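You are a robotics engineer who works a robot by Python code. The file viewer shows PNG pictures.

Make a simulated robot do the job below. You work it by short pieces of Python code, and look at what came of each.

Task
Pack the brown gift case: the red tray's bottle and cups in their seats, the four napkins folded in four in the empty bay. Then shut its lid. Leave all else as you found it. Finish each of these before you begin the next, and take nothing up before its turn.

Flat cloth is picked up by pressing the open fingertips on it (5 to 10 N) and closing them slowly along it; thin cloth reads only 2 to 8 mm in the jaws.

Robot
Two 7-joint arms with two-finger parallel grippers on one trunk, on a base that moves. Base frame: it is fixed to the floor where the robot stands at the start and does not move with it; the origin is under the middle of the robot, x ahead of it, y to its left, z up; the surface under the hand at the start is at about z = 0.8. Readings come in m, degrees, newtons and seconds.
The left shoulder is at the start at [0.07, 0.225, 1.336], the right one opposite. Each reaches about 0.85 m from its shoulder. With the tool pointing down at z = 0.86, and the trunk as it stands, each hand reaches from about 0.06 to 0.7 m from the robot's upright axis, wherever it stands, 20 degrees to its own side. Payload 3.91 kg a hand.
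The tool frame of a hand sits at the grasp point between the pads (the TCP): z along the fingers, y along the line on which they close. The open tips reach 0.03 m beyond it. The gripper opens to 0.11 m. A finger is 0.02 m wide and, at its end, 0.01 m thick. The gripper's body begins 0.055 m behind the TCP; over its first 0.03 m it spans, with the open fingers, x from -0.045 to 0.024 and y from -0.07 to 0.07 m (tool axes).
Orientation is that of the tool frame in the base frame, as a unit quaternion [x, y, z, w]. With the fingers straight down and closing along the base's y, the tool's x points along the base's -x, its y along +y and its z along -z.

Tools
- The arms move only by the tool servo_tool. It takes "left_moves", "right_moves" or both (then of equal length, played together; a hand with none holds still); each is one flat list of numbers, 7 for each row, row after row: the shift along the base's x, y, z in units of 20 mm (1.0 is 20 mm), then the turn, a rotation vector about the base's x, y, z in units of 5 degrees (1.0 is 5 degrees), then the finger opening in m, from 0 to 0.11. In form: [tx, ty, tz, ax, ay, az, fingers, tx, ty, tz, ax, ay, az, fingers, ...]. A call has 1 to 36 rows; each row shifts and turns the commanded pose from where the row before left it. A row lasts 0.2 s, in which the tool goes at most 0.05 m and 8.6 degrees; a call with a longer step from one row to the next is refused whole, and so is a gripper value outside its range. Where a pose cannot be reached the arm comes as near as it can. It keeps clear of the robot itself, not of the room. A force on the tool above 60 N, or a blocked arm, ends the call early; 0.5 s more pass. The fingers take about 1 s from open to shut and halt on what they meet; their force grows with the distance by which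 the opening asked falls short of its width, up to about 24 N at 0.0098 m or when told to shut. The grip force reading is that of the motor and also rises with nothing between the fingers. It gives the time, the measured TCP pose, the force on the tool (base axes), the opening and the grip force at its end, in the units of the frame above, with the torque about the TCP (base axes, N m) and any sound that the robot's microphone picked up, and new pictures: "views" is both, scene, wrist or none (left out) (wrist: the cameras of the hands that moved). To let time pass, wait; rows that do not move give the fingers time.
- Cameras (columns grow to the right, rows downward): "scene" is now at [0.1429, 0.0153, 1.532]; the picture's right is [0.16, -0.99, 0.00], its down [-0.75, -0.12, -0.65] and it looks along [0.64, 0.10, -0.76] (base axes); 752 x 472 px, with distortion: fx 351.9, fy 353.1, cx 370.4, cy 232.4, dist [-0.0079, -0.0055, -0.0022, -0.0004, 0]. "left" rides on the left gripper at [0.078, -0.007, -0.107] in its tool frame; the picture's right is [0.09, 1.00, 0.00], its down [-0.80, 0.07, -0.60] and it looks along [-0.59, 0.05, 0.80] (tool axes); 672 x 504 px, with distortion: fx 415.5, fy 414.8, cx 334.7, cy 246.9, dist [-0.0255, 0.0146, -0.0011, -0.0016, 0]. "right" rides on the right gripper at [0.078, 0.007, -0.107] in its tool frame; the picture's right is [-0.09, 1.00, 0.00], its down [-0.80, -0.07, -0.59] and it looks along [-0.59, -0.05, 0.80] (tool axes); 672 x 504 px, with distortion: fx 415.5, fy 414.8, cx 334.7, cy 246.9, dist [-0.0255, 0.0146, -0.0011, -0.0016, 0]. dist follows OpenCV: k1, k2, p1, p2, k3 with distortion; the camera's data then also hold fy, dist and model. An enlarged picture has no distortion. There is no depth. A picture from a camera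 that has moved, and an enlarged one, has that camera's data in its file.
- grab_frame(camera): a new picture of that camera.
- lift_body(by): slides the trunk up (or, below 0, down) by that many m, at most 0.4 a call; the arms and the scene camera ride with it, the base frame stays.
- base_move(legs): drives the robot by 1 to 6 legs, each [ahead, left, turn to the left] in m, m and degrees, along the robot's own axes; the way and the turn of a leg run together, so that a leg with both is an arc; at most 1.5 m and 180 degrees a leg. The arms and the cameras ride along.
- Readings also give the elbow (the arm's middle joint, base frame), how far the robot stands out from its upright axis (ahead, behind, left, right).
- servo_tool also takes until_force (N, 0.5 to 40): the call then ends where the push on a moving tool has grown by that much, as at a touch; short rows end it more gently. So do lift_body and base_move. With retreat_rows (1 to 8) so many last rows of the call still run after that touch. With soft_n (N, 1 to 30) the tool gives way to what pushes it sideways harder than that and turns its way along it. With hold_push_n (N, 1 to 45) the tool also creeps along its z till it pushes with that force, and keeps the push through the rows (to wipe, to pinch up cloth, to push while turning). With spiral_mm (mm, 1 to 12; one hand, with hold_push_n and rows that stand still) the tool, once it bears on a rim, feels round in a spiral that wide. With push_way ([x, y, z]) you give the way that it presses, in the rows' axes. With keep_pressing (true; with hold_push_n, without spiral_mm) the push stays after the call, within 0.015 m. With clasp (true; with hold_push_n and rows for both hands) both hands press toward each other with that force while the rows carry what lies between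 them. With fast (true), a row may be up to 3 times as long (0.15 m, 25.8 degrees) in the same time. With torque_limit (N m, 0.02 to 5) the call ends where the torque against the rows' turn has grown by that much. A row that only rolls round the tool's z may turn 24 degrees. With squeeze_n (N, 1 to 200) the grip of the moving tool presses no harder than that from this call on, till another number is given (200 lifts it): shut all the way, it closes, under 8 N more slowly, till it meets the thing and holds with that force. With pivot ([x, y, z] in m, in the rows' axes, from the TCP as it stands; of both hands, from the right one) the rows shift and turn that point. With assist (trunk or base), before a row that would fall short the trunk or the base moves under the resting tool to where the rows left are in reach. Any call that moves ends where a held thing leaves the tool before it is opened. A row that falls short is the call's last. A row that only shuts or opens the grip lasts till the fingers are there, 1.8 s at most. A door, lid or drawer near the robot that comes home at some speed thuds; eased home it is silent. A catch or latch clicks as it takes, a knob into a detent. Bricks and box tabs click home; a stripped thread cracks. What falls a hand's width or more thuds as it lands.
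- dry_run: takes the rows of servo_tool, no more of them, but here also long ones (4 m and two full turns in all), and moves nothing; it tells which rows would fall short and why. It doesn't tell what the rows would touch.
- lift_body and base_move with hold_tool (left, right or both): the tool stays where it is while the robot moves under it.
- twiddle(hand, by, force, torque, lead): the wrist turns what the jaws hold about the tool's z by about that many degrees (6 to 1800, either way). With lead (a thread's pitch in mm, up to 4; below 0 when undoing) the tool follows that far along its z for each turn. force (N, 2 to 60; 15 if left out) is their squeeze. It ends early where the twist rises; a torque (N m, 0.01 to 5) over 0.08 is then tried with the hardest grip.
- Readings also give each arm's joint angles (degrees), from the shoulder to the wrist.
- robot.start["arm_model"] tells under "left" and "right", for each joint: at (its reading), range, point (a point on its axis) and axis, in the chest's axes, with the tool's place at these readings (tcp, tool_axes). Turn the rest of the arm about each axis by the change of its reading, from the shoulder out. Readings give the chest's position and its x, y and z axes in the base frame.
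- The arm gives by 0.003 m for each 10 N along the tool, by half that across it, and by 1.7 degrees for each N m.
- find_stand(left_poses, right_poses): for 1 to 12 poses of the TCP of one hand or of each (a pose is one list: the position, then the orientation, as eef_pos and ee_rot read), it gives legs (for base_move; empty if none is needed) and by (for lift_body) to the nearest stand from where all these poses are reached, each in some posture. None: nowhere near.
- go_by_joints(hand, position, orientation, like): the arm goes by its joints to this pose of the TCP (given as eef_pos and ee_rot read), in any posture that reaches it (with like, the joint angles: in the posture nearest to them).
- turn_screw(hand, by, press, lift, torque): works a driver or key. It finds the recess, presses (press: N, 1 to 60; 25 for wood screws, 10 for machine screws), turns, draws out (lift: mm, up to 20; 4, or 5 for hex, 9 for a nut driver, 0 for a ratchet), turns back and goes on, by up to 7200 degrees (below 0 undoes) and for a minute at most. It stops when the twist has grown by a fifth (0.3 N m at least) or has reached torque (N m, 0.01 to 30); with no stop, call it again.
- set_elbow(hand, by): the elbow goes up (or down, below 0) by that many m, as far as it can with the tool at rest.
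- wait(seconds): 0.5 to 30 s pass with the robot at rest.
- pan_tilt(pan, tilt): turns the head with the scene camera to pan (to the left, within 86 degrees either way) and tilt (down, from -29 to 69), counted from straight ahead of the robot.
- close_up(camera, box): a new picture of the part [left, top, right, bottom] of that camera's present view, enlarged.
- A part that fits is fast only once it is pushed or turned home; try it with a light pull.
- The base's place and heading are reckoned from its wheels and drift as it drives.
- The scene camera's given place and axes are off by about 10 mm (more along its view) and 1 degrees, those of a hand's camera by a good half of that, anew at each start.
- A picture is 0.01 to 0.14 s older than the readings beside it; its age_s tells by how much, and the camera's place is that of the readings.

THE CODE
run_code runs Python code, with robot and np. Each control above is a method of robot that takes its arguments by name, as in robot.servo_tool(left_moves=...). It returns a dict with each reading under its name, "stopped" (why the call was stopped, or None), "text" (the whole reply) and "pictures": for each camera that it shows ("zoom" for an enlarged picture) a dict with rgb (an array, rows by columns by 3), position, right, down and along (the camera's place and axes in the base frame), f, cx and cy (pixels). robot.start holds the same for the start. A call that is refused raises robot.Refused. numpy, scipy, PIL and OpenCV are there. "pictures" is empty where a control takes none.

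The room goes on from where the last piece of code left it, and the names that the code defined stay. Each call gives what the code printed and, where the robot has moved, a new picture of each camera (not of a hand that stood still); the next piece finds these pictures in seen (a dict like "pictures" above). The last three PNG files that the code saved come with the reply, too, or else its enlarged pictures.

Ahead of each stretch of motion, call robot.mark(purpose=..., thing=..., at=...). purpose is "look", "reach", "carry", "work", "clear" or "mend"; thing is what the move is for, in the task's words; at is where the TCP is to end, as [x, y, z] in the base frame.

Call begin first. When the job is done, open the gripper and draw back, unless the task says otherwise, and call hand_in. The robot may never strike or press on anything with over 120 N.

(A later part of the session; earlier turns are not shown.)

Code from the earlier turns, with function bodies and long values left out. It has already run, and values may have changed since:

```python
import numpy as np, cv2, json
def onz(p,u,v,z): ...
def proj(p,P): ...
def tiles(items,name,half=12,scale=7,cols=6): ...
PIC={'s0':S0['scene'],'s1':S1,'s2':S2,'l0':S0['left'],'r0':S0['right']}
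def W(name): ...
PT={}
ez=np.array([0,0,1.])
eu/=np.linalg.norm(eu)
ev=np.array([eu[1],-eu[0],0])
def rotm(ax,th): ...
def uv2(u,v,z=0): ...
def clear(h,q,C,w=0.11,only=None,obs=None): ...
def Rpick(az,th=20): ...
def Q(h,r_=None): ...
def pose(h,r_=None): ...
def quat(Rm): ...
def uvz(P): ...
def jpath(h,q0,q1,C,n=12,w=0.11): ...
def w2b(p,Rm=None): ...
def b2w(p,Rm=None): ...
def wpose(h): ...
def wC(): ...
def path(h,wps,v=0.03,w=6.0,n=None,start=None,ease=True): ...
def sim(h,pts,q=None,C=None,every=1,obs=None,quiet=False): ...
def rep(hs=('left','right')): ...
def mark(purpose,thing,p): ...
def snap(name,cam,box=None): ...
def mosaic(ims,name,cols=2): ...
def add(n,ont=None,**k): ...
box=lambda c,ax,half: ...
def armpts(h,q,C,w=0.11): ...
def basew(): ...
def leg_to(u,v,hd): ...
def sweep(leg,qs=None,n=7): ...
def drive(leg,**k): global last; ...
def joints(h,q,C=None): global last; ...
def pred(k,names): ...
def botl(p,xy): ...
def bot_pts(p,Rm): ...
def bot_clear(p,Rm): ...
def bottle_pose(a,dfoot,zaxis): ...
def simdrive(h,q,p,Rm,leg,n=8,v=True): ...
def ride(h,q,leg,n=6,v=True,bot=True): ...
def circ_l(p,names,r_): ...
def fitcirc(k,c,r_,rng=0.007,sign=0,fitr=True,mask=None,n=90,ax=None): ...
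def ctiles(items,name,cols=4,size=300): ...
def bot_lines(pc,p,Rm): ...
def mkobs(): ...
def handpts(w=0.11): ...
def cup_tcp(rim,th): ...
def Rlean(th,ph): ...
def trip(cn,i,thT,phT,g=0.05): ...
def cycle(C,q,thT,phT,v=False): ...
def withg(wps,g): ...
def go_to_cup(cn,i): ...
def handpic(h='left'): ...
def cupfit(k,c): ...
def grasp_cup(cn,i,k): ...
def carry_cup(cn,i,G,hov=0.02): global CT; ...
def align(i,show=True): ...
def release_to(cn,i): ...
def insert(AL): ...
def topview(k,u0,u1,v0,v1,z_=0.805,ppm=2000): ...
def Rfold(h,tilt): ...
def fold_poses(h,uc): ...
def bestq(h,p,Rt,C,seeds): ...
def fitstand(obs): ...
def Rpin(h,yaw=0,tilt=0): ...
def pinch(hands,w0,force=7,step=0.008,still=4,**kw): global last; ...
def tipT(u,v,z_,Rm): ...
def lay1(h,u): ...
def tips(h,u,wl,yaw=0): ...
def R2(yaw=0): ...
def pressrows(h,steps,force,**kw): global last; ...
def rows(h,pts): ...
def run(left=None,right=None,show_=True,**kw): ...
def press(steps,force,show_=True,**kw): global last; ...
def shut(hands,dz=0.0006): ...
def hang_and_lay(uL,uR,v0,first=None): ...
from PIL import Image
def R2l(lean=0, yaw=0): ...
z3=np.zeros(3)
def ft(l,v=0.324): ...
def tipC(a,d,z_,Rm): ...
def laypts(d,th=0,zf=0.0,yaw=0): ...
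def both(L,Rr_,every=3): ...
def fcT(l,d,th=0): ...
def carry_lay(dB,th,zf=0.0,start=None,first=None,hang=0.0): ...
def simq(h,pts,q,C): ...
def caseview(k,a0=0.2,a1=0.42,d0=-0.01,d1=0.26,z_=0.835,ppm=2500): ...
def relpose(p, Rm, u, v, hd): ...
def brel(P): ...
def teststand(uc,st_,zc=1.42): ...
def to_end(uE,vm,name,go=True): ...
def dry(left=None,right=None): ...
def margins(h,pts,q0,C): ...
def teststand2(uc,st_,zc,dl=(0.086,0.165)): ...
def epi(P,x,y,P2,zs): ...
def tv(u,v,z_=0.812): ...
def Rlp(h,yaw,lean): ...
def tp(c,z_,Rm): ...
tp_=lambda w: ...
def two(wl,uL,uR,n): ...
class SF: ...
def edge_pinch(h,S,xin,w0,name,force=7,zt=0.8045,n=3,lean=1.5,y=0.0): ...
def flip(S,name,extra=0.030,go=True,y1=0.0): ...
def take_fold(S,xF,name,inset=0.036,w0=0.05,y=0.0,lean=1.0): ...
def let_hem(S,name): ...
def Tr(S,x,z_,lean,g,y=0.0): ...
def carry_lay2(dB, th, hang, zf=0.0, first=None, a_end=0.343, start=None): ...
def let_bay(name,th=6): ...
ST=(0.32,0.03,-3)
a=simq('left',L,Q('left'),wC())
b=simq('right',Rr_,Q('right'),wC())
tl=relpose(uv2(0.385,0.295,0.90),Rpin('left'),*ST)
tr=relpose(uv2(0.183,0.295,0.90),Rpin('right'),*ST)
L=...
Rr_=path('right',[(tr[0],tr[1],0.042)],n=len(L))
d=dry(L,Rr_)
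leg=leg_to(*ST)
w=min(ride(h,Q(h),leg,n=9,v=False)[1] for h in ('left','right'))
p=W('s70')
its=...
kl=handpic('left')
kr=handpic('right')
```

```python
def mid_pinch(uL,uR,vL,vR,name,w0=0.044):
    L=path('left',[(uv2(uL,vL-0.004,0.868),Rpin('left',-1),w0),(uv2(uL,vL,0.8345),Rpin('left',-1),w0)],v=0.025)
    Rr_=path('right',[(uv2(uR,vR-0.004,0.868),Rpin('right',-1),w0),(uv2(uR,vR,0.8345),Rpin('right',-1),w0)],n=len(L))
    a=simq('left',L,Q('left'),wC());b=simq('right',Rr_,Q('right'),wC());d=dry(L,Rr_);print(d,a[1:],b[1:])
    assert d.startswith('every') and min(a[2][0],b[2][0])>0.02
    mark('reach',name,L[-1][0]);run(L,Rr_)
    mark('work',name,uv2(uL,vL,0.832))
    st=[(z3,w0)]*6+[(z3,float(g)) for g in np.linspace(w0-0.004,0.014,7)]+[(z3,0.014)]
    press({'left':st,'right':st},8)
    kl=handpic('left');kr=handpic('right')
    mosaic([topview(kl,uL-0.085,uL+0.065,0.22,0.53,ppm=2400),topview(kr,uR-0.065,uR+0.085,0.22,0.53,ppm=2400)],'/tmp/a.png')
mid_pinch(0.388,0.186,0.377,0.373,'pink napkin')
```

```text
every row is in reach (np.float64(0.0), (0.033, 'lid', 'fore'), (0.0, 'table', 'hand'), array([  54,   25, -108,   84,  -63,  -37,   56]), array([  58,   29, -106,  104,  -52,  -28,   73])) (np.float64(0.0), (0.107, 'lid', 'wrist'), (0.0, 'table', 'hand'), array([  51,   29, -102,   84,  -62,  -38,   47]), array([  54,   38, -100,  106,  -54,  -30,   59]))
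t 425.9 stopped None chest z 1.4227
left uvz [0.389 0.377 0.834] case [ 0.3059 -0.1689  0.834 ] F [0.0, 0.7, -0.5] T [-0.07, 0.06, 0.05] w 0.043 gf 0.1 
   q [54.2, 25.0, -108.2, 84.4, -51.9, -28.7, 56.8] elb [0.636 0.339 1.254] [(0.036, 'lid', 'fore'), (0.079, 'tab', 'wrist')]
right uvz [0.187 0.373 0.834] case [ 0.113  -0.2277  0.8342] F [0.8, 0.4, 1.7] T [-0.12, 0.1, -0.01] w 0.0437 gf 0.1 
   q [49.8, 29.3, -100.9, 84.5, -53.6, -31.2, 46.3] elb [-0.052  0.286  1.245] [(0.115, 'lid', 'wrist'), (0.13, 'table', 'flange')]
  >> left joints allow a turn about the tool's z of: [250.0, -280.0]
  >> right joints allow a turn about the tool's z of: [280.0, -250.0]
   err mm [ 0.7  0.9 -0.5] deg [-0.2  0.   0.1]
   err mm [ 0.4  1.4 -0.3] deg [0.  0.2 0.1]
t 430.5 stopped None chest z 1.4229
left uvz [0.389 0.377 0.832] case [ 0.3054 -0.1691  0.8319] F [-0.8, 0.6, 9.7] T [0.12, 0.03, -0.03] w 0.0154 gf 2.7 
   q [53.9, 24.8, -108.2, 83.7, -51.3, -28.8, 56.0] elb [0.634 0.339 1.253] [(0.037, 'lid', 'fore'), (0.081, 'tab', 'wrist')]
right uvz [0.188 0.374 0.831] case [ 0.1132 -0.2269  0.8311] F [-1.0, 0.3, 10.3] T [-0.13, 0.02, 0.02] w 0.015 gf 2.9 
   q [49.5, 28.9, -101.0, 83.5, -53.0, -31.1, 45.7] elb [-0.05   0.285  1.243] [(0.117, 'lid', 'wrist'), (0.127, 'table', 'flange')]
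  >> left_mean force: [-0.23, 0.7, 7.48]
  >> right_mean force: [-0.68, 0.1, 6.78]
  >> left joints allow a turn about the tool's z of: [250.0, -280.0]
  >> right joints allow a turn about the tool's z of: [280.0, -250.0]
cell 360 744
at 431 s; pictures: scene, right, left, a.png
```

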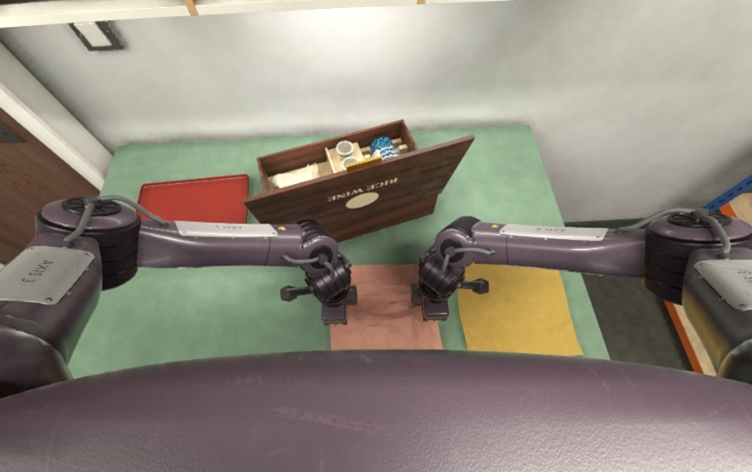

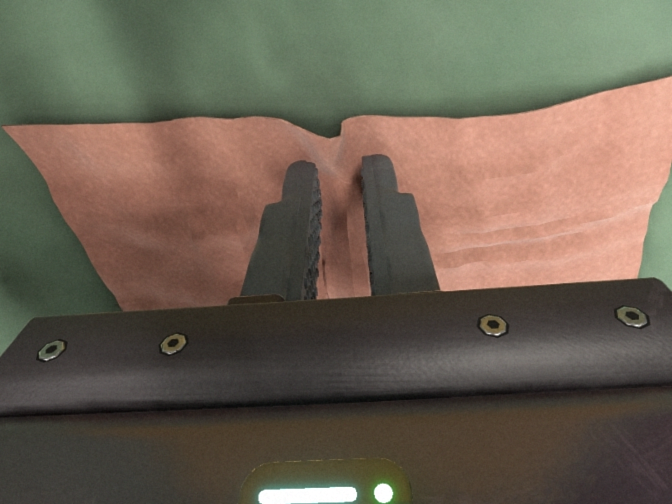

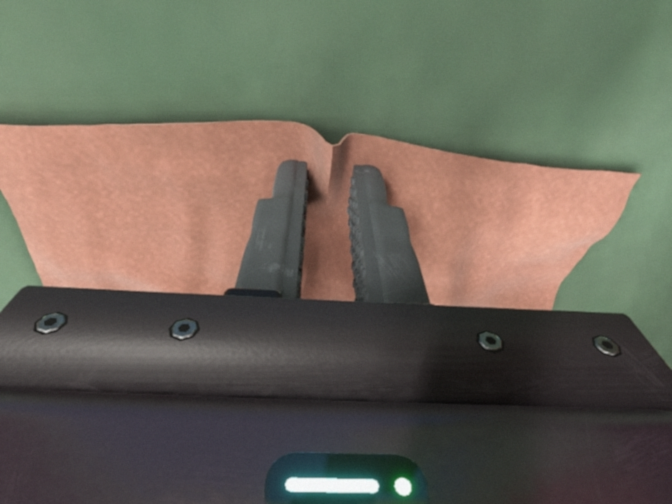

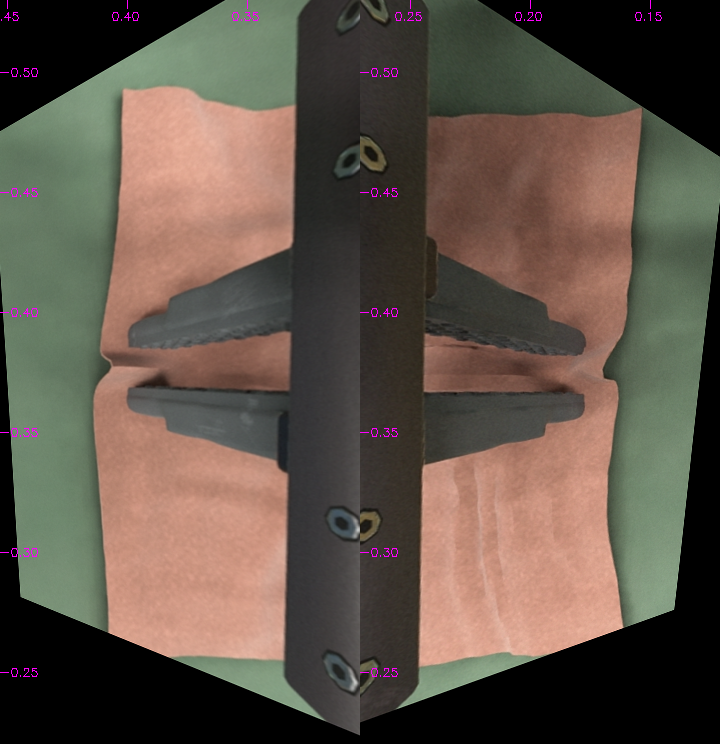

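```python
shut(['left','right'])
for h,u in (('left',0.389),('right',0.187)):
    w=tips(h,u,[(0.375,0.87,10),(0.3975,0.925,20),(0.44,0.925,25)]);P=path(h,w,n=15);sim(h,P,every=2)
```

```text
t 432.3 stopped None chest z 1.4228
left uvz [0.389 0.377 0.833] case [ 0.3056 -0.1696  0.8326] F [-0.8, -2.2, 4.1] T [-0.03, 0.05, -0.02] w 0.0021 gf 24.2 
   q [53.9, 24.9, -108.1, 84.1, -51.6, -28.9, 56.2] elb [0.635 0.339 1.253] [(0.037, 'lid', 'fore'), (0.08, 'tab', 'wrist')]
right uvz [0.188 0.373 0.832] case [ 0.1132 -0.2274  0.8319] F [0.3, 2.6, 1.5] T [0.03, 0.07, 0.07] w 0.0018 gf 24.4 
   q [49.5, 29.3, -100.9, 84.0, -53.0, -30.9, 45.5] elb [-0.052  0.285  1.244] [(0.117, 'lid', 'wrist'), (0.128, 'table', 'flange')]
  >> left joints allow a turn about the tool's z of: [250.0, -280.0]
  >> right joints allow a turn about the tool's z of: [280.0, -250.0]
   err mm [-0.5  0.3  0.1] deg [0.2 0.1 0.1]
   err mm [-0.5  0.1  0.2] deg [ 0.4 -0.   0.2]
0 [0.389 0.375 0.838] [  54   25 -108   85  -52  -29   57] e0.000 elb [0.636 0.339 1.255] (0.036, 'lid', 'fore') (0.003, 'table', 'hand')
2 [0.389 0.371 0.86 ] [  56   28 -108   92  -53  -34   60] e0.000 elb [0.648 0.339 1.264] (0.045, 'lid', 'fore') (0.025, 'table', 'hand')
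4 [0.389 0.37  0.884] [  57   30 -108   98  -54  -39   64] e0.000 elb [0.658 0.34  1.272] (0.054, 'lid', 'fore') (0.05, 'table', 'hand')
6 [0.389 0.37  0.909] [  59   32 -107  104  -57  -44   67] e0.000 elb [0.665 0.341 1.28 ] (0.066, 'lid', 'fore') (0.074, 'table', 'hand')
8 [0.389 0.377 0.939] [  61   33 -106  109  -60  -49   72] e0.000 elb [0.671 0.343 1.29 ] (0.079, 'lid', 'wrist') (0.096, 'lid', 'hand')
10 [0.389 0.388 0.953] [  62   33 -106  111  -61  -53   73] e0.000 elb [0.673 0.345 1.295] (0.085, 'lid', 'wrist') (0.088, 'lid', 'hand')
12 [0.389 0.409 0.953] [  63   33 -107  110  -56  -54   69] e0.000 elb [0.674 0.347 1.3  ] (0.075, 'lid', 'wrist') (0.071, 'lid', 'hand')
14 [0.389 0.427 0.952] [  64   33 -108  108  -53  -54   66] e0.000 elb [0.673 0.35  1.304] (0.065, 'lid', 'wrist') (0.056, 'lid', 'hand')
0 [0.188 0.372 0.837] [  50   30 -101   85  -53  -31   46] e0.000 elb [-0.054  0.285  1.245] (0.116, 'lid', 'wrist') (0.003, 'table', 'hand')
2 [0.187 0.371 0.859] [  51   33 -101   92  -53  -36   48] e0.000 elb [-0.068  0.282  1.254] (0.123, 'lid', 'wrist') (0.025, 'table', 'hand')
4 [0.187 0.37  0.884] [  52   35 -101   98  -54  -40   50] e0.000 elb [-0.081  0.28   1.264] (0.131, 'lid', 'wrist') (0.049, 'table', 'hand')
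6 [0.187 0.37  0.909] [  54   38 -101  104  -54  -45   52] e0.000 elb [-0.091  0.277  1.273] (0.142, 'lid', 'wrist') (0.074, 'table', 'hand')
8 [0.187 0.377 0.938] [  56   40 -100  110  -56  -49   55] e0.000 elb [-0.1    0.276  1.283] (0.151, 'lid', 'wrist') (0.104, 'table', 'hand')
10 [0.187 0.388 0.953] [  57   41 -100  113  -54  -52   54] e0.000 elb [-0.105  0.276  1.289] (0.158, 'lid', 'wrist') (0.119, 'table', 'hand')
12 [0.187 0.409 0.953] [  58   41 -101  111  -49  -53   50] e0.000 elb [-0.105  0.279  1.292] (0.151, 'lid', 'wrist') (0.119, 'table', 'hand')
14 [0.187 0.427 0.952] [  59   40 -102  109  -46  -53   47] e0.000 elb [-0.103  0.282  1.294] (0.141, 'lid', 'flange') (0.11, 'lid', 'hand')
at 432 s; pictures: scene, right, left
```

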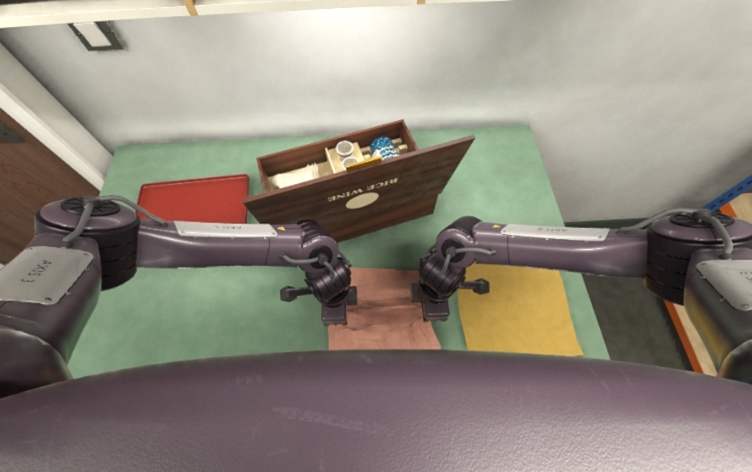

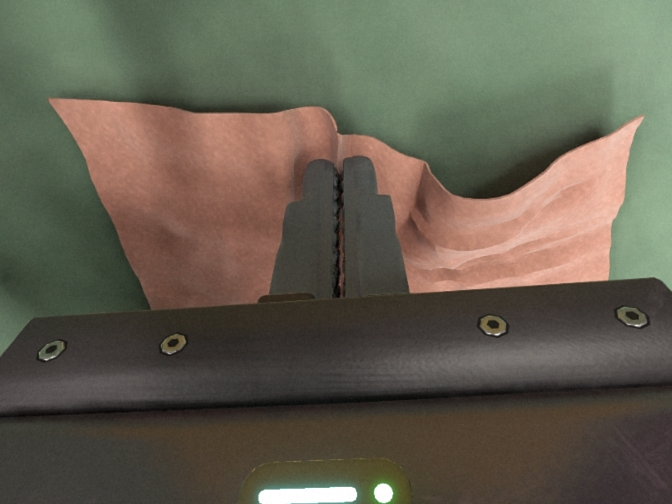

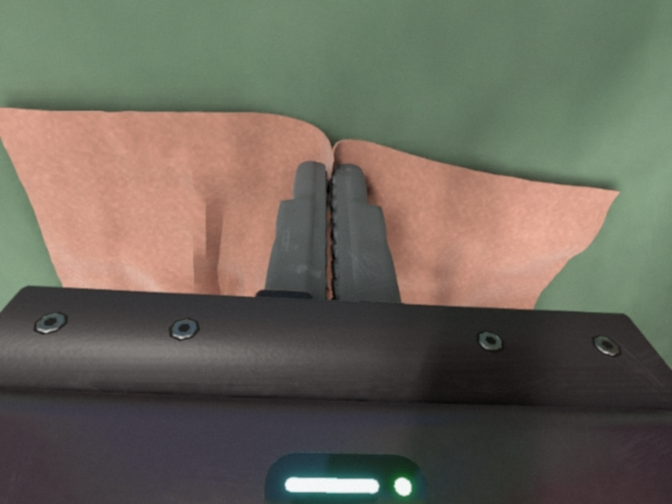

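```python
kl=handpic('left');kr=handpic('right');snap('z1','scene',[320,250,460,352])
Image.fromarray(np.hstack([topview(kl,0.30,0.45,0.22,0.53,ppm=2400),topview('z1',0.13,0.45,0.22,0.53,ppm=2400),topview(kr,0.12,0.27,0.22,0.53,ppm=2400)])).save('/tmp/b.png')
```

```text
at 432 s; pictures: b.png
```

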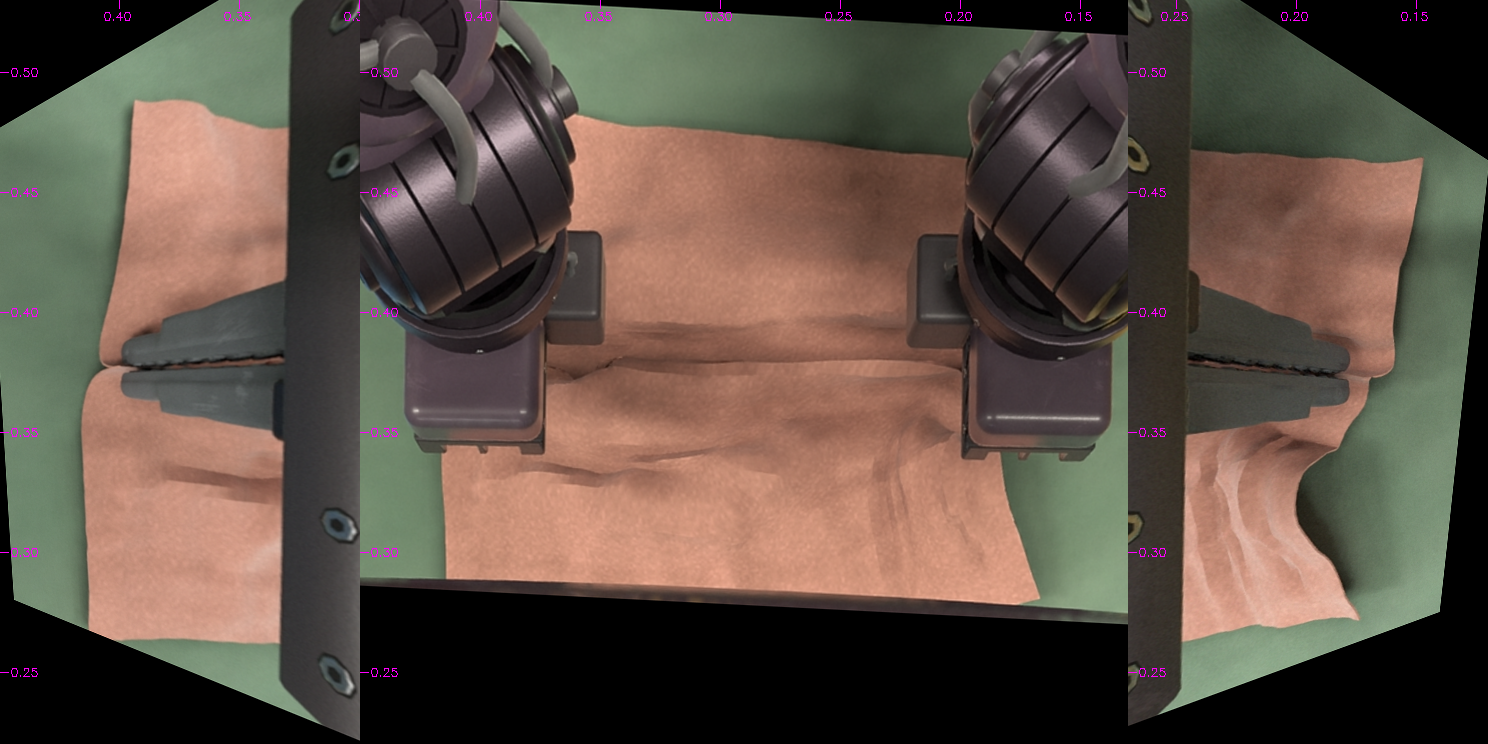

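```python
mark('work','pink napkin',tips('left',0.388,[(0.275,0.819,25)])[0][0])
hang_and_lay(0.3885,0.188,0.375)
kl=handpic('left');kr=handpic('right');snap('z1','scene',[320,250,460,352])
Image.fromarray(np.hstack([topview(kl,0.30,0.45,0.22,0.45,ppm=2400),topview('z1',0.13,0.45,0.22,0.45,ppm=2400),topview(kr,0.12,0.27,0.22,0.45,ppm=2400)])).save('/tmp/b.png')
```

```text
(0.025, 'table', 'hand') (0.025, 'table', 'hand') every row is in reach
every row is in reach
t 440.1 stopped None chest z 1.4222
left uvz [0.388 0.262 0.846] case [ 0.3365 -0.2804  0.8458] F [0.2, -1.8, -1.5] T [0.13, -0.06, 0.13] w 0.0021 gf 23.9 
   q [53.5, 20.1, -134.6, 104.3, -24.5, -70.1, 67.2] elb [0.615 0.337 1.241] [(0.124, 'lid', 'fore'), (0.129, 'table', 'flange')]
right uvz [0.188 0.262 0.846] case [ 0.1439 -0.3346  0.8457] F [0.8, -0.9, -1.1] T [0.0, 0.04, -0.02] w 0.0018 gf 24.0 
   q [55.1, 28.9, -140.5, 107.3, 2.8, -65.9, 37.2] elb [-0.057  0.292  1.256] [(0.129, 'table', 'flange'), (0.274, 'shelf', 'upper')]
  >> left joints allow a turn about the tool's z of: [280.0, -270.0]
  >> right joints allow a turn about the tool's z of: [280.0, -240.0]
   err mm [-0.7  0.1 -0.4] deg [ 0.2  0.  -0. ]
   err mm [-0.6  0.5 -0.5] deg [-0.1 -0.1 -0.2]
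at 440 s; pictures: scene, right, left, b.png
```

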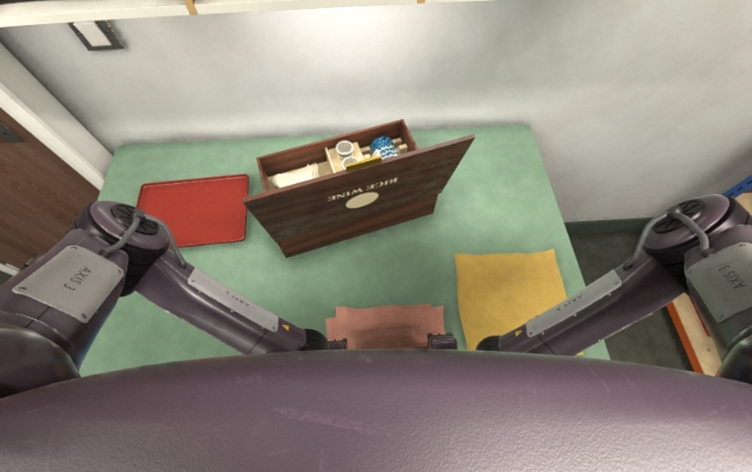

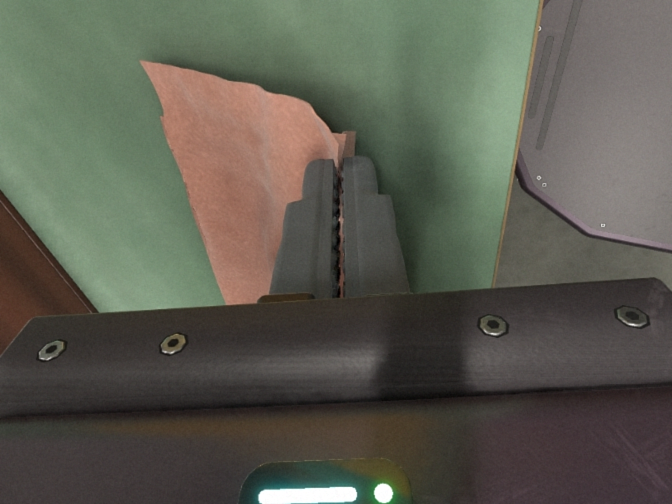

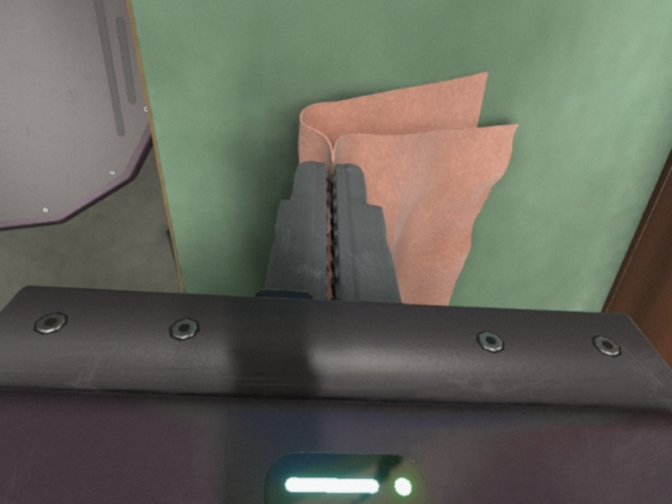

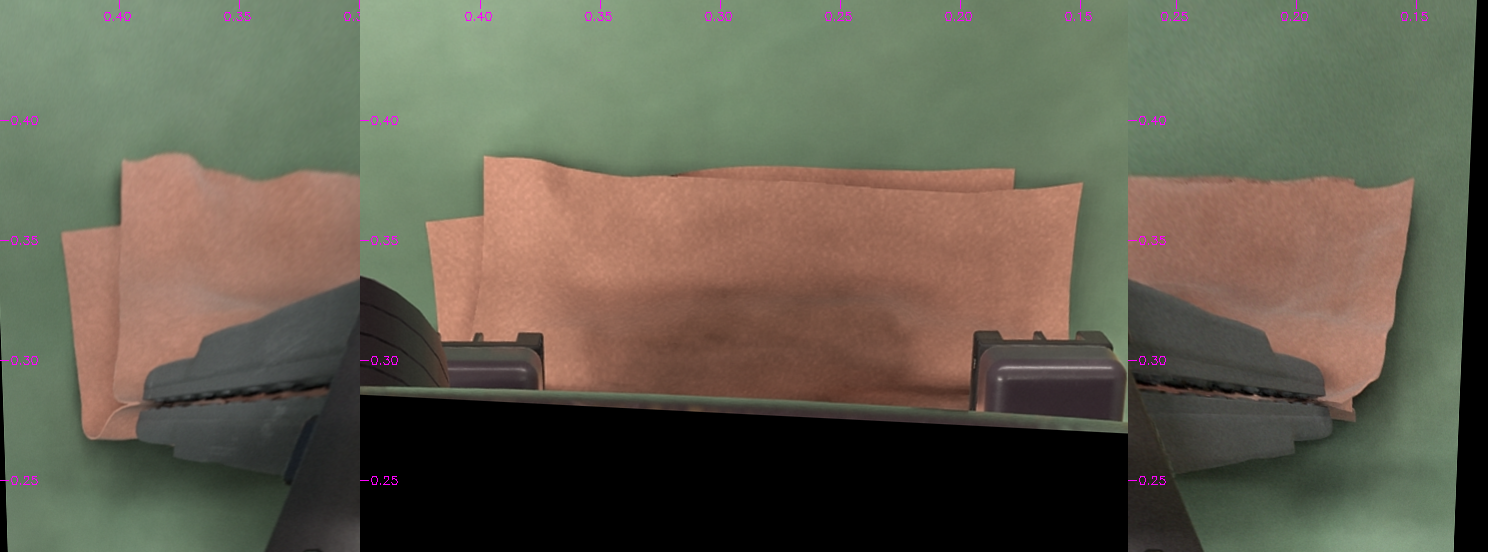

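```python
pl,Rl=wpose('left');Rg=Rpin('left')
L=[(pl,Rl,0.022)]+path('left',[(pl-0.008*ev+0.028*ez,Rl,0.022),(tipT(0.383,0.30,0.845,Rpin('left',0,8)),Rpin('left',0,8),0.014),(tipT(0.38,0.325,0.828,Rg),Rg,0.014)],start=(pl,Rl,0.022),v=0.02)
r_=simq('left',L,Q('left'),wC());d=dry(L);print(r_[1:],d);assert d.startswith('every')
mark('mend','pink napkin',L[-1][0]);run(L,None)
kl=handpic('left');kr=handpic('right');snap('z1','scene',[320,250,460,352])
Image.fromarray(np.hstack([topview(kl,0.30,0.45,0.22,0.45,ppm=2400),topview('z1',0.13,0.45,0.22,0.45,ppm=2400),topview(kr,0.12,0.27,0.22,0.45,ppm=2400)])).save('/tmp/b.png')
```

```text
(np.float64(0.0), (0.067, 'lid', 'fore'), (0.007, 'table', 'hand'), array([  47,   20, -134,   94,  -58,  -73,   61]), array([  54,   32, -102,  110,  -25,  -38,   67])) every row is in reach
t 442.8 stopped None chest z 1.4222
left uvz [0.38  0.325 0.859] case [ 0.3117 -0.2214  0.8587] F [-0.4, -0.8, -0.7] T [0.06, -0.01, 0.05] w 0.015 gf 0.0 
   q [48.8, 28.6, -102.6, 95.3, -57.6, -38.7, 62.5] elb [0.653 0.319 1.24 ] [(0.07, 'lid', 'fore'), (0.108, 'tab', 'wrist')]
  >> left joints allow a turn about the tool's z of: [260.0, -290.0]
   err mm [0.3 0.4 0.7] deg [-0.2 -0.3  0.2]
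at 443 s; pictures: scene, left, b.png
```

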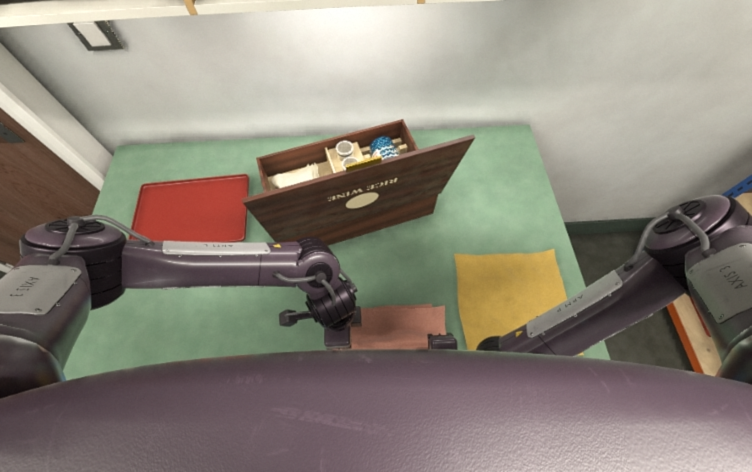

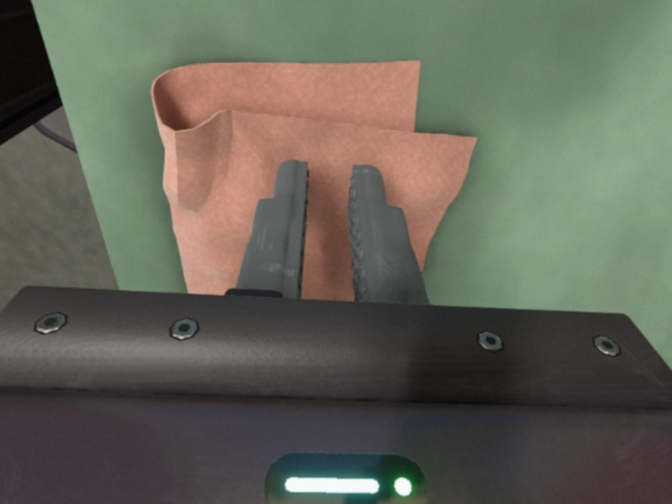

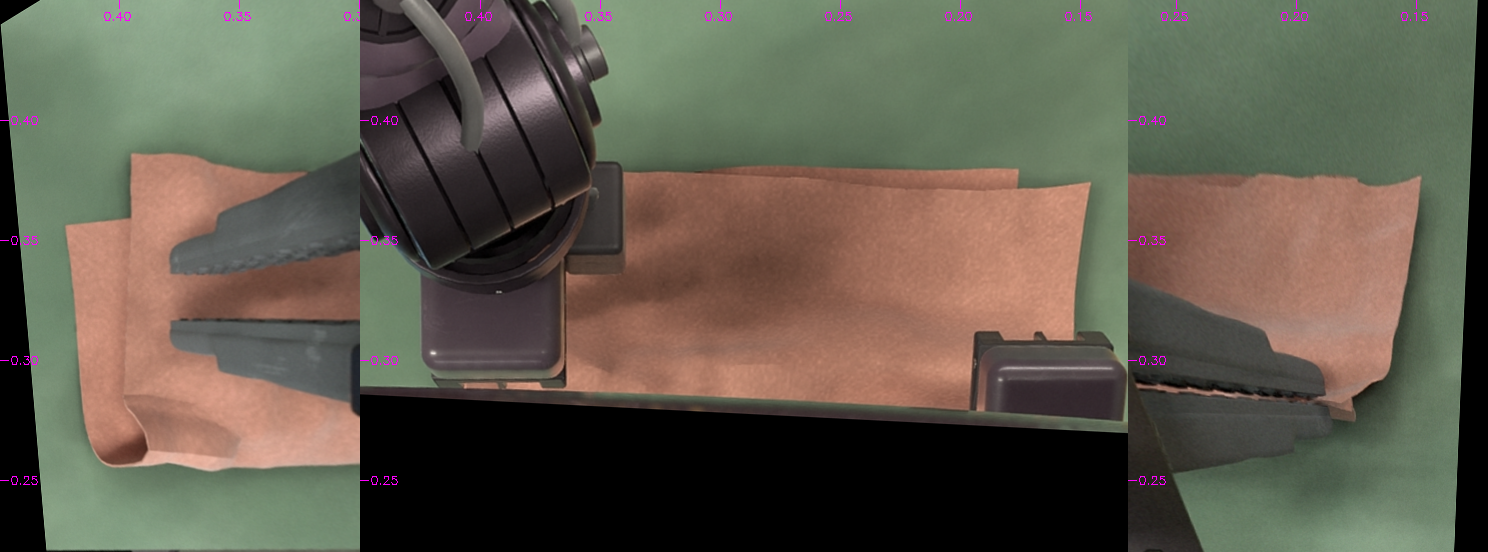

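```python
pr,Rr=wpose('right')
Rr_=[(pr,Rr,0.024)]+path('right',[(pr-0.018*ev+0.035*ez,Rr,0.026),(uv2(0.17,0.27,0.90),Rpin('right',0,10),0.036)],start=(pr,Rr,0.024),n=6)
L=[wpose('left')+(0.014,)]*3+path('left',[(tipT(0.378,0.327,0.806,Rg),Rg,0.014)],n=4)
d=dry(L,Rr_);assert d.startswith('every');run(L,Rr_,show_=False)
dv=(0.021*eu-0.028*ev)/7
press({'left':[(z3,0.014)]*3+[(dv,0.014)]*7+[(z3,0.014)]},4)
kl=handpic('left');kr=handpic('right');snap('z1','scene',[320,250,460,352])
Image.fromarray(np.hstack([topview(kl,0.30,0.45,0.22,0.45,ppm=2400),topview('z1',0.13,0.45,0.22,0.45,ppm=2400),topview(kr,0.12,0.27,0.22,0.45,ppm=2400)])).save('/tmp/b.png')
```

```text
t 447.6 stopped None chest z 1.4212
left uvz [0.398 0.3   0.832] case [ 0.3353 -0.241   0.8325] F [1.7, -2.2, 4.4] T [0.04, 0.07, 0.02] w 0.014 gf 0.0 
   q [45.7, 31.0, -105.6, 95.1, -50.6, -40.2, 57.6] elb [0.666 0.305 1.231] [(0.09, 'lid', 'fore'), (0.128, 'table', 'flange')]
  >> left joints allow a turn about the tool's z of: [260.0, -280.0]
at 448 s; pictures: scene, right, left, b.png
```

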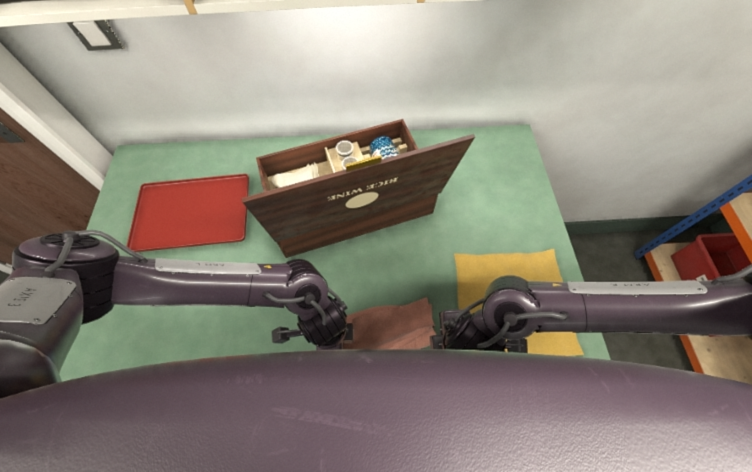

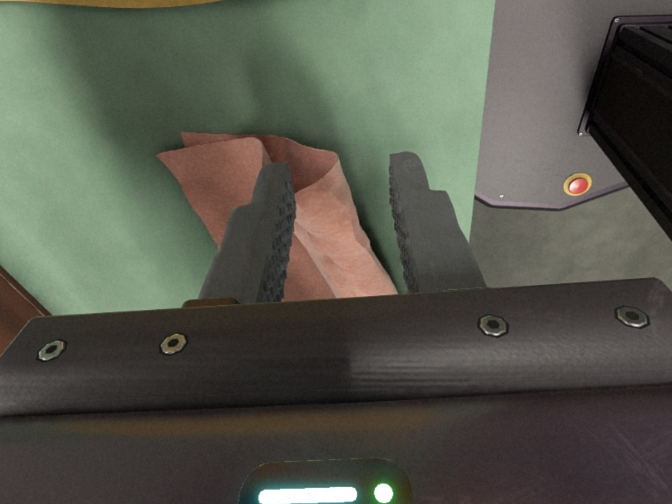

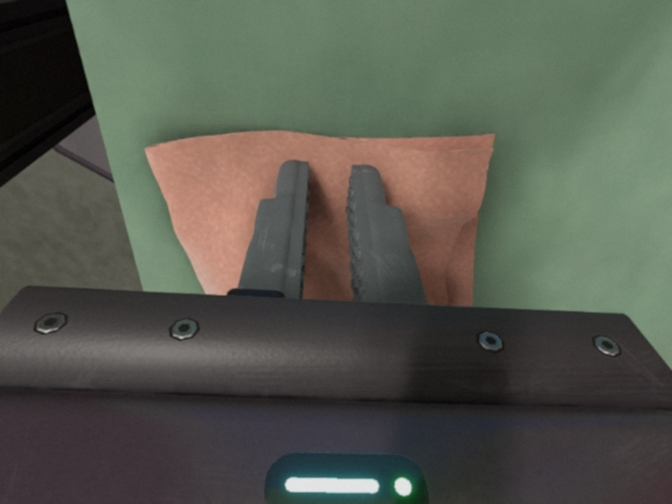

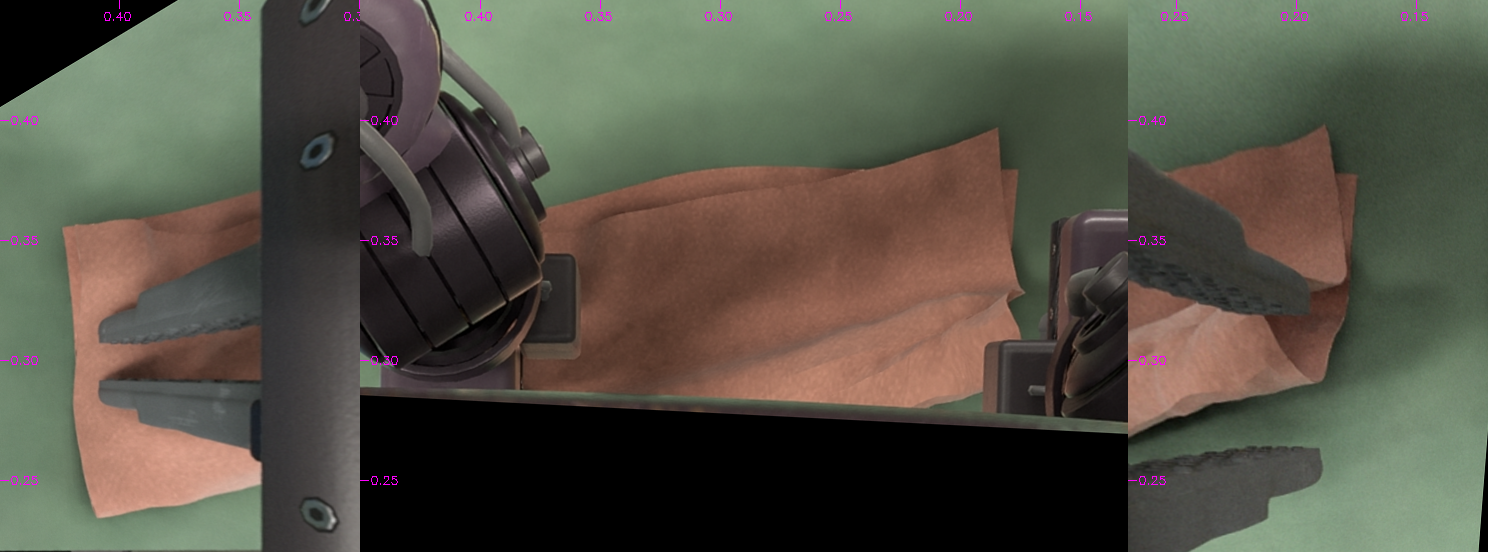

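```python
snap('z3','right',[140,100,420,310]);snap('z2','scene',[385,290,450,352])
mosaic([PIC['z3'],PIC['z2']],'/tmp/a.png')
```

```text
cell 752 506
at 448 s; pictures: a.png
```

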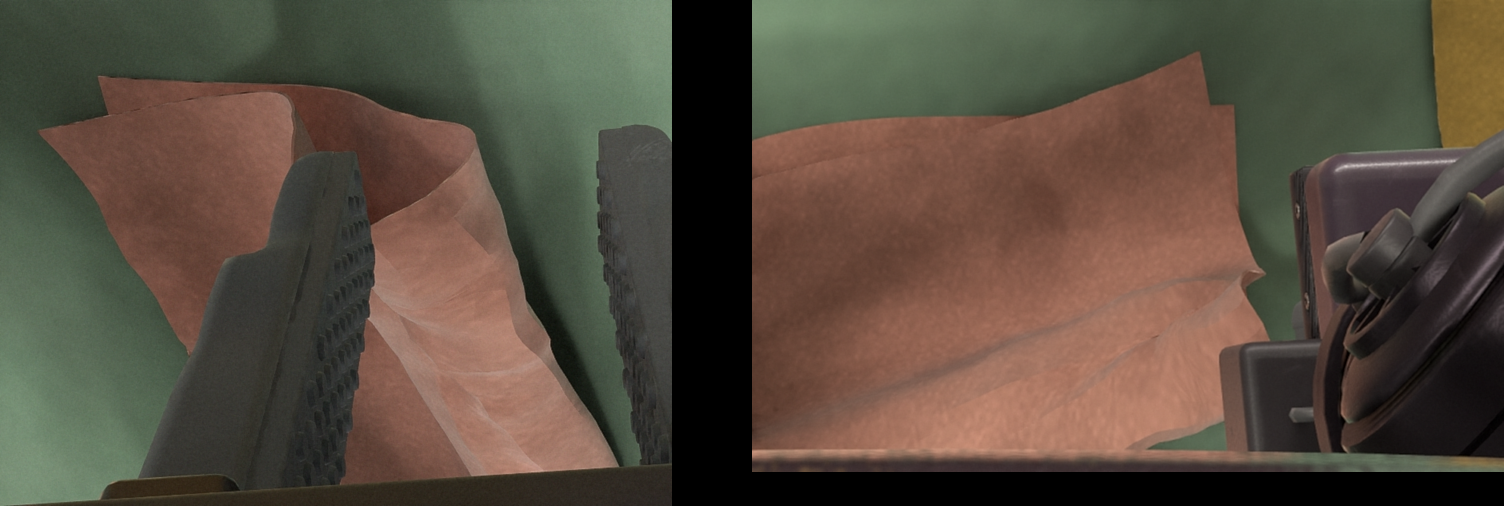

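```python
Rg=Rpin('right',10)
Rr_=path('right',[(tipT(0.195,0.33,0.868,Rg),Rg,0.02),(tipT(0.208,0.366,0.84,Rg),Rg,0.014),(tipT(0.208,0.366,0.806,Rg),Rg,0.014)],v=0.025)
g=both(None,Rr_,0);d=dry(None,Rr_);print(g,d,simq('right',Rr_,Q('right'),wC())[1:]);assert d.startswith('every') and g>0.04
mark('mend','pink napkin',Rr_[-1][0]);run(None,Rr_,show_=False)
dv=(-0.004*eu-0.019*ev)/5
press({'right':[(z3,0.014)]*3+[(dv,0.014)]*5+[(z3,0.014)]},4)
kr=handpic('right');snap('z1','scene',[320,250,460,352])
Image.fromarray(np.hstack([topview('z1',0.13,0.45,0.22,0.45,ppm=2400),topview(kr,0.12,0.27,0.22,0.45,ppm=2400)])).save('/tmp/b.png')
```

```text
0.10781623029851822 every row is in reach (np.float64(0.0), (0.103, 'lid', 'wrist'), (0.002, 'table', 'hand'), array([ 42,  27, -99,  83, -67, -53,  34]), array([ 48,  45, -92, 114, -51, -35,  49]))
t 452.1 stopped None chest z 1.4213
right uvz [0.205 0.348 0.832] case [ 0.1366 -0.2466  0.8317] F [2.6, -0.8, 3.7] T [-0.08, 0.17, 0.0] w 0.0129 gf 0.0 
   q [43.4, 29.3, -95.2, 86.9, -54.9, -38.1, 34.0] elb [-0.051  0.266  1.223] [(0.128, 'table', 'flange'), (0.135, 'lid', 'wrist')]
  >> right joints allow a turn about the tool's z of: [290.0, -240.0]
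at 452 s; pictures: scene, right, b.png
```

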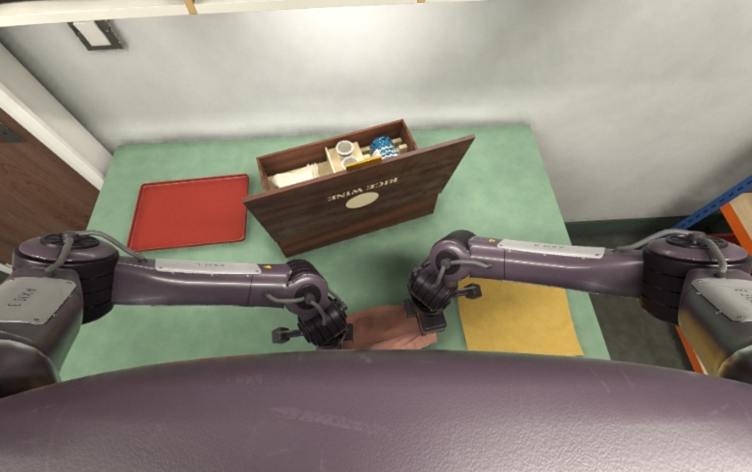

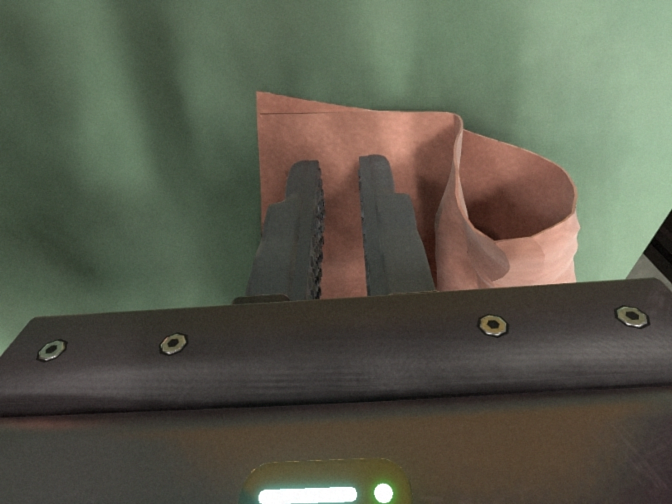

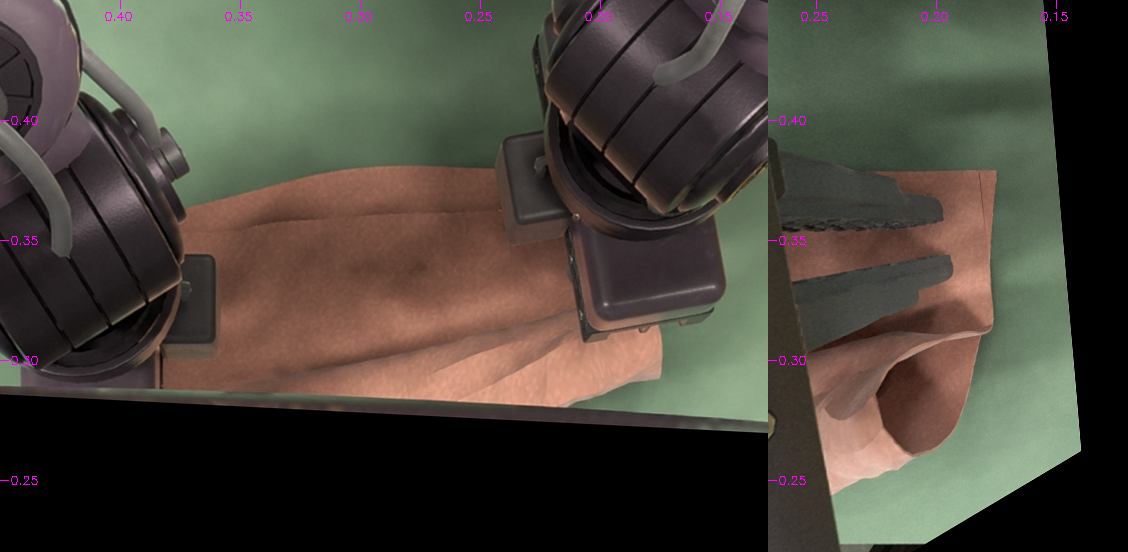

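```python
nrm=rotm([0,0,1],np.radians(10))@ev
press({'right':[(z3,0.014)]+[(-0.00375*nrm,float(g)) for g in np.linspace(0.0215,0.074,8)]+[(z3,0.074)]},4)
kr=handpic('right');kl=handpic('left');snap('z1','scene',[320,250,460,352])
Image.fromarray(np.hstack([topview(kl,0.30,0.45,0.22,0.45,ppm=2400),topview('z1',0.13,0.45,0.22,0.45,ppm=2400),topview(kr,0.12,0.27,0.22,0.45,ppm=2400)])).save('/tmp/b.png')
```

```text
t 454.4 stopped None chest z 1.4213
right uvz [0.201 0.318 0.831] case [ 0.1408 -0.2767  0.8315] F [2.7, 0.2, 3.6] T [-0.03, 0.16, -0.01] w 0.0738 gf 0.1 
   q [41.5, 31.8, -96.3, 91.3, -53.8, -40.2, 34.9] elb [-0.063  0.255  1.221] [(0.127, 'table', 'flange'), (0.161, 'lid', 'wrist')]
  >> right joints allow a turn about the tool's z of: [300.0, -240.0]
at 454 s; pictures: scene, right, b.png
```

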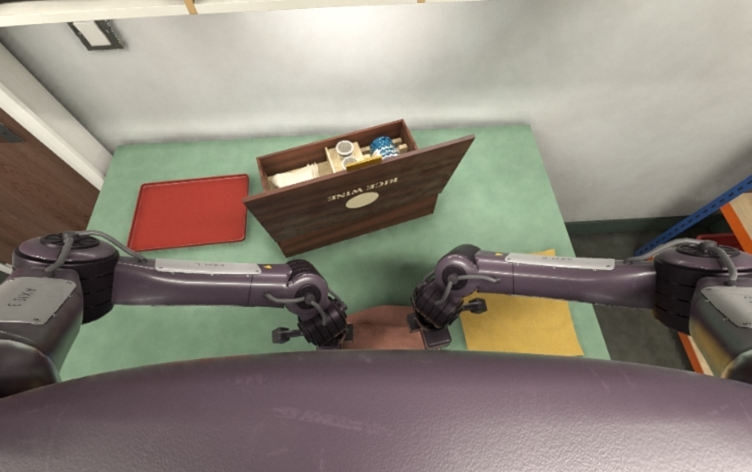

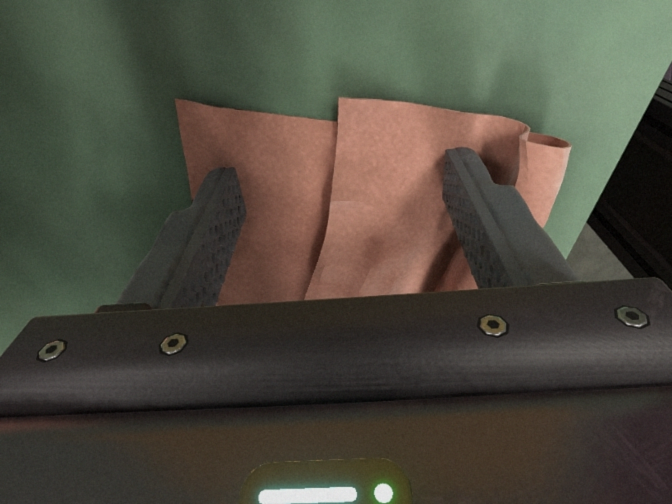

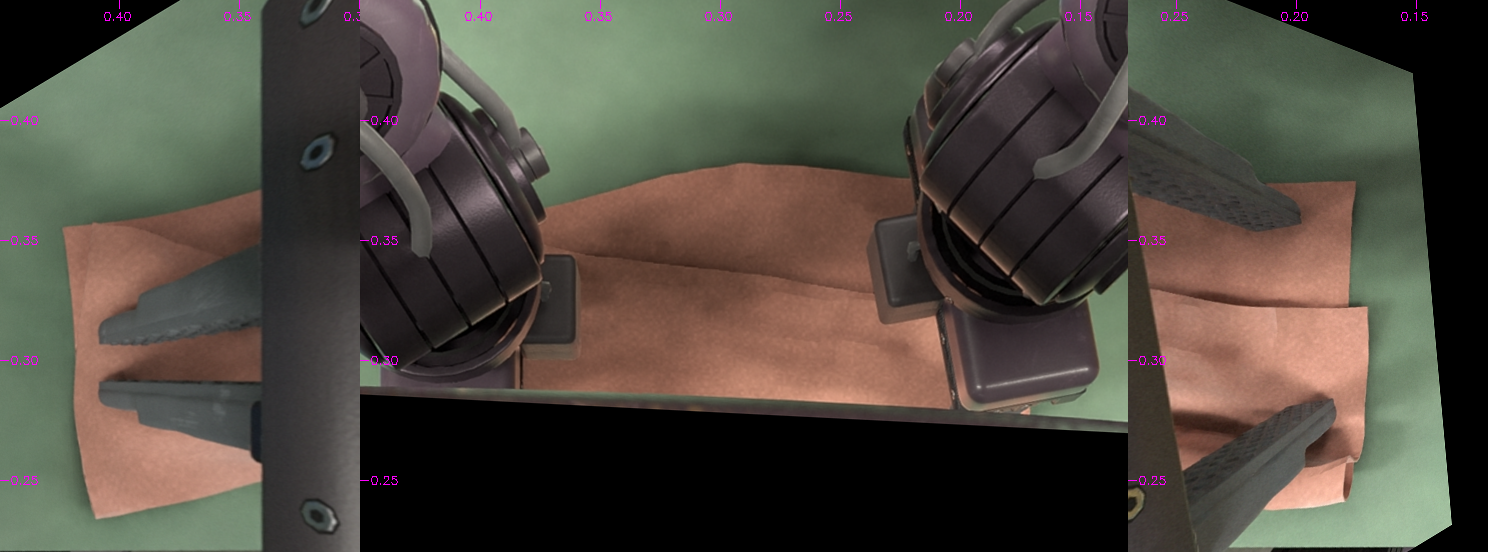

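```python
pr,Rr=wpose('right');Rg=Rpin('right',10,4)
nt=pr+0.03*Rr[:,2]-0.04*nrm            # near fingertip
off=-0.03*Rg[:,2]+0.04*Rg[:,1]*np.sign(Rg[:,1]@nrm)
run(None,path('right',[(nt+off+0.0012*ez,Rg,0.074)],n=2),show_=False)
dv=(0.003*eu+0.05*ev)/9
press({'right':[(z3,0.074)]*2+[(dv,0.074)]*9+[(z3,0.074)]},4)
kr=handpic('right');kl=handpic('left');snap('z1','scene',[320,250,460,352])
Image.fromarray(np.hstack([topview(kl,0.30,0.45,0.22,0.45,ppm=2400),topview('z1',0.13,0.45,0.22,0.45,ppm=2400),topview(kr,0.12,0.27,0.22,0.45,ppm=2400)])).save('/tmp/b.png')
```

```text
t 457.9 stopped None chest z 1.4212
right uvz [0.202 0.365 0.835] case [ 0.1288 -0.231   0.8346] F [-0.6, -0.3, 2.5] T [-0.11, 0.23, -0.03] w 0.0745 gf 0.1 
   q [43.5, 30.5, -94.7, 87.4, -51.7, -39.7, 31.5] elb [-0.056  0.265  1.225] [(0.13, 'table', 'flange'), (0.135, 'lid', 'wrist')]
  >> right joints allow a turn about the tool's z of: [290.0, -240.0]
at 458 s; pictures: scene, right, b.png
```

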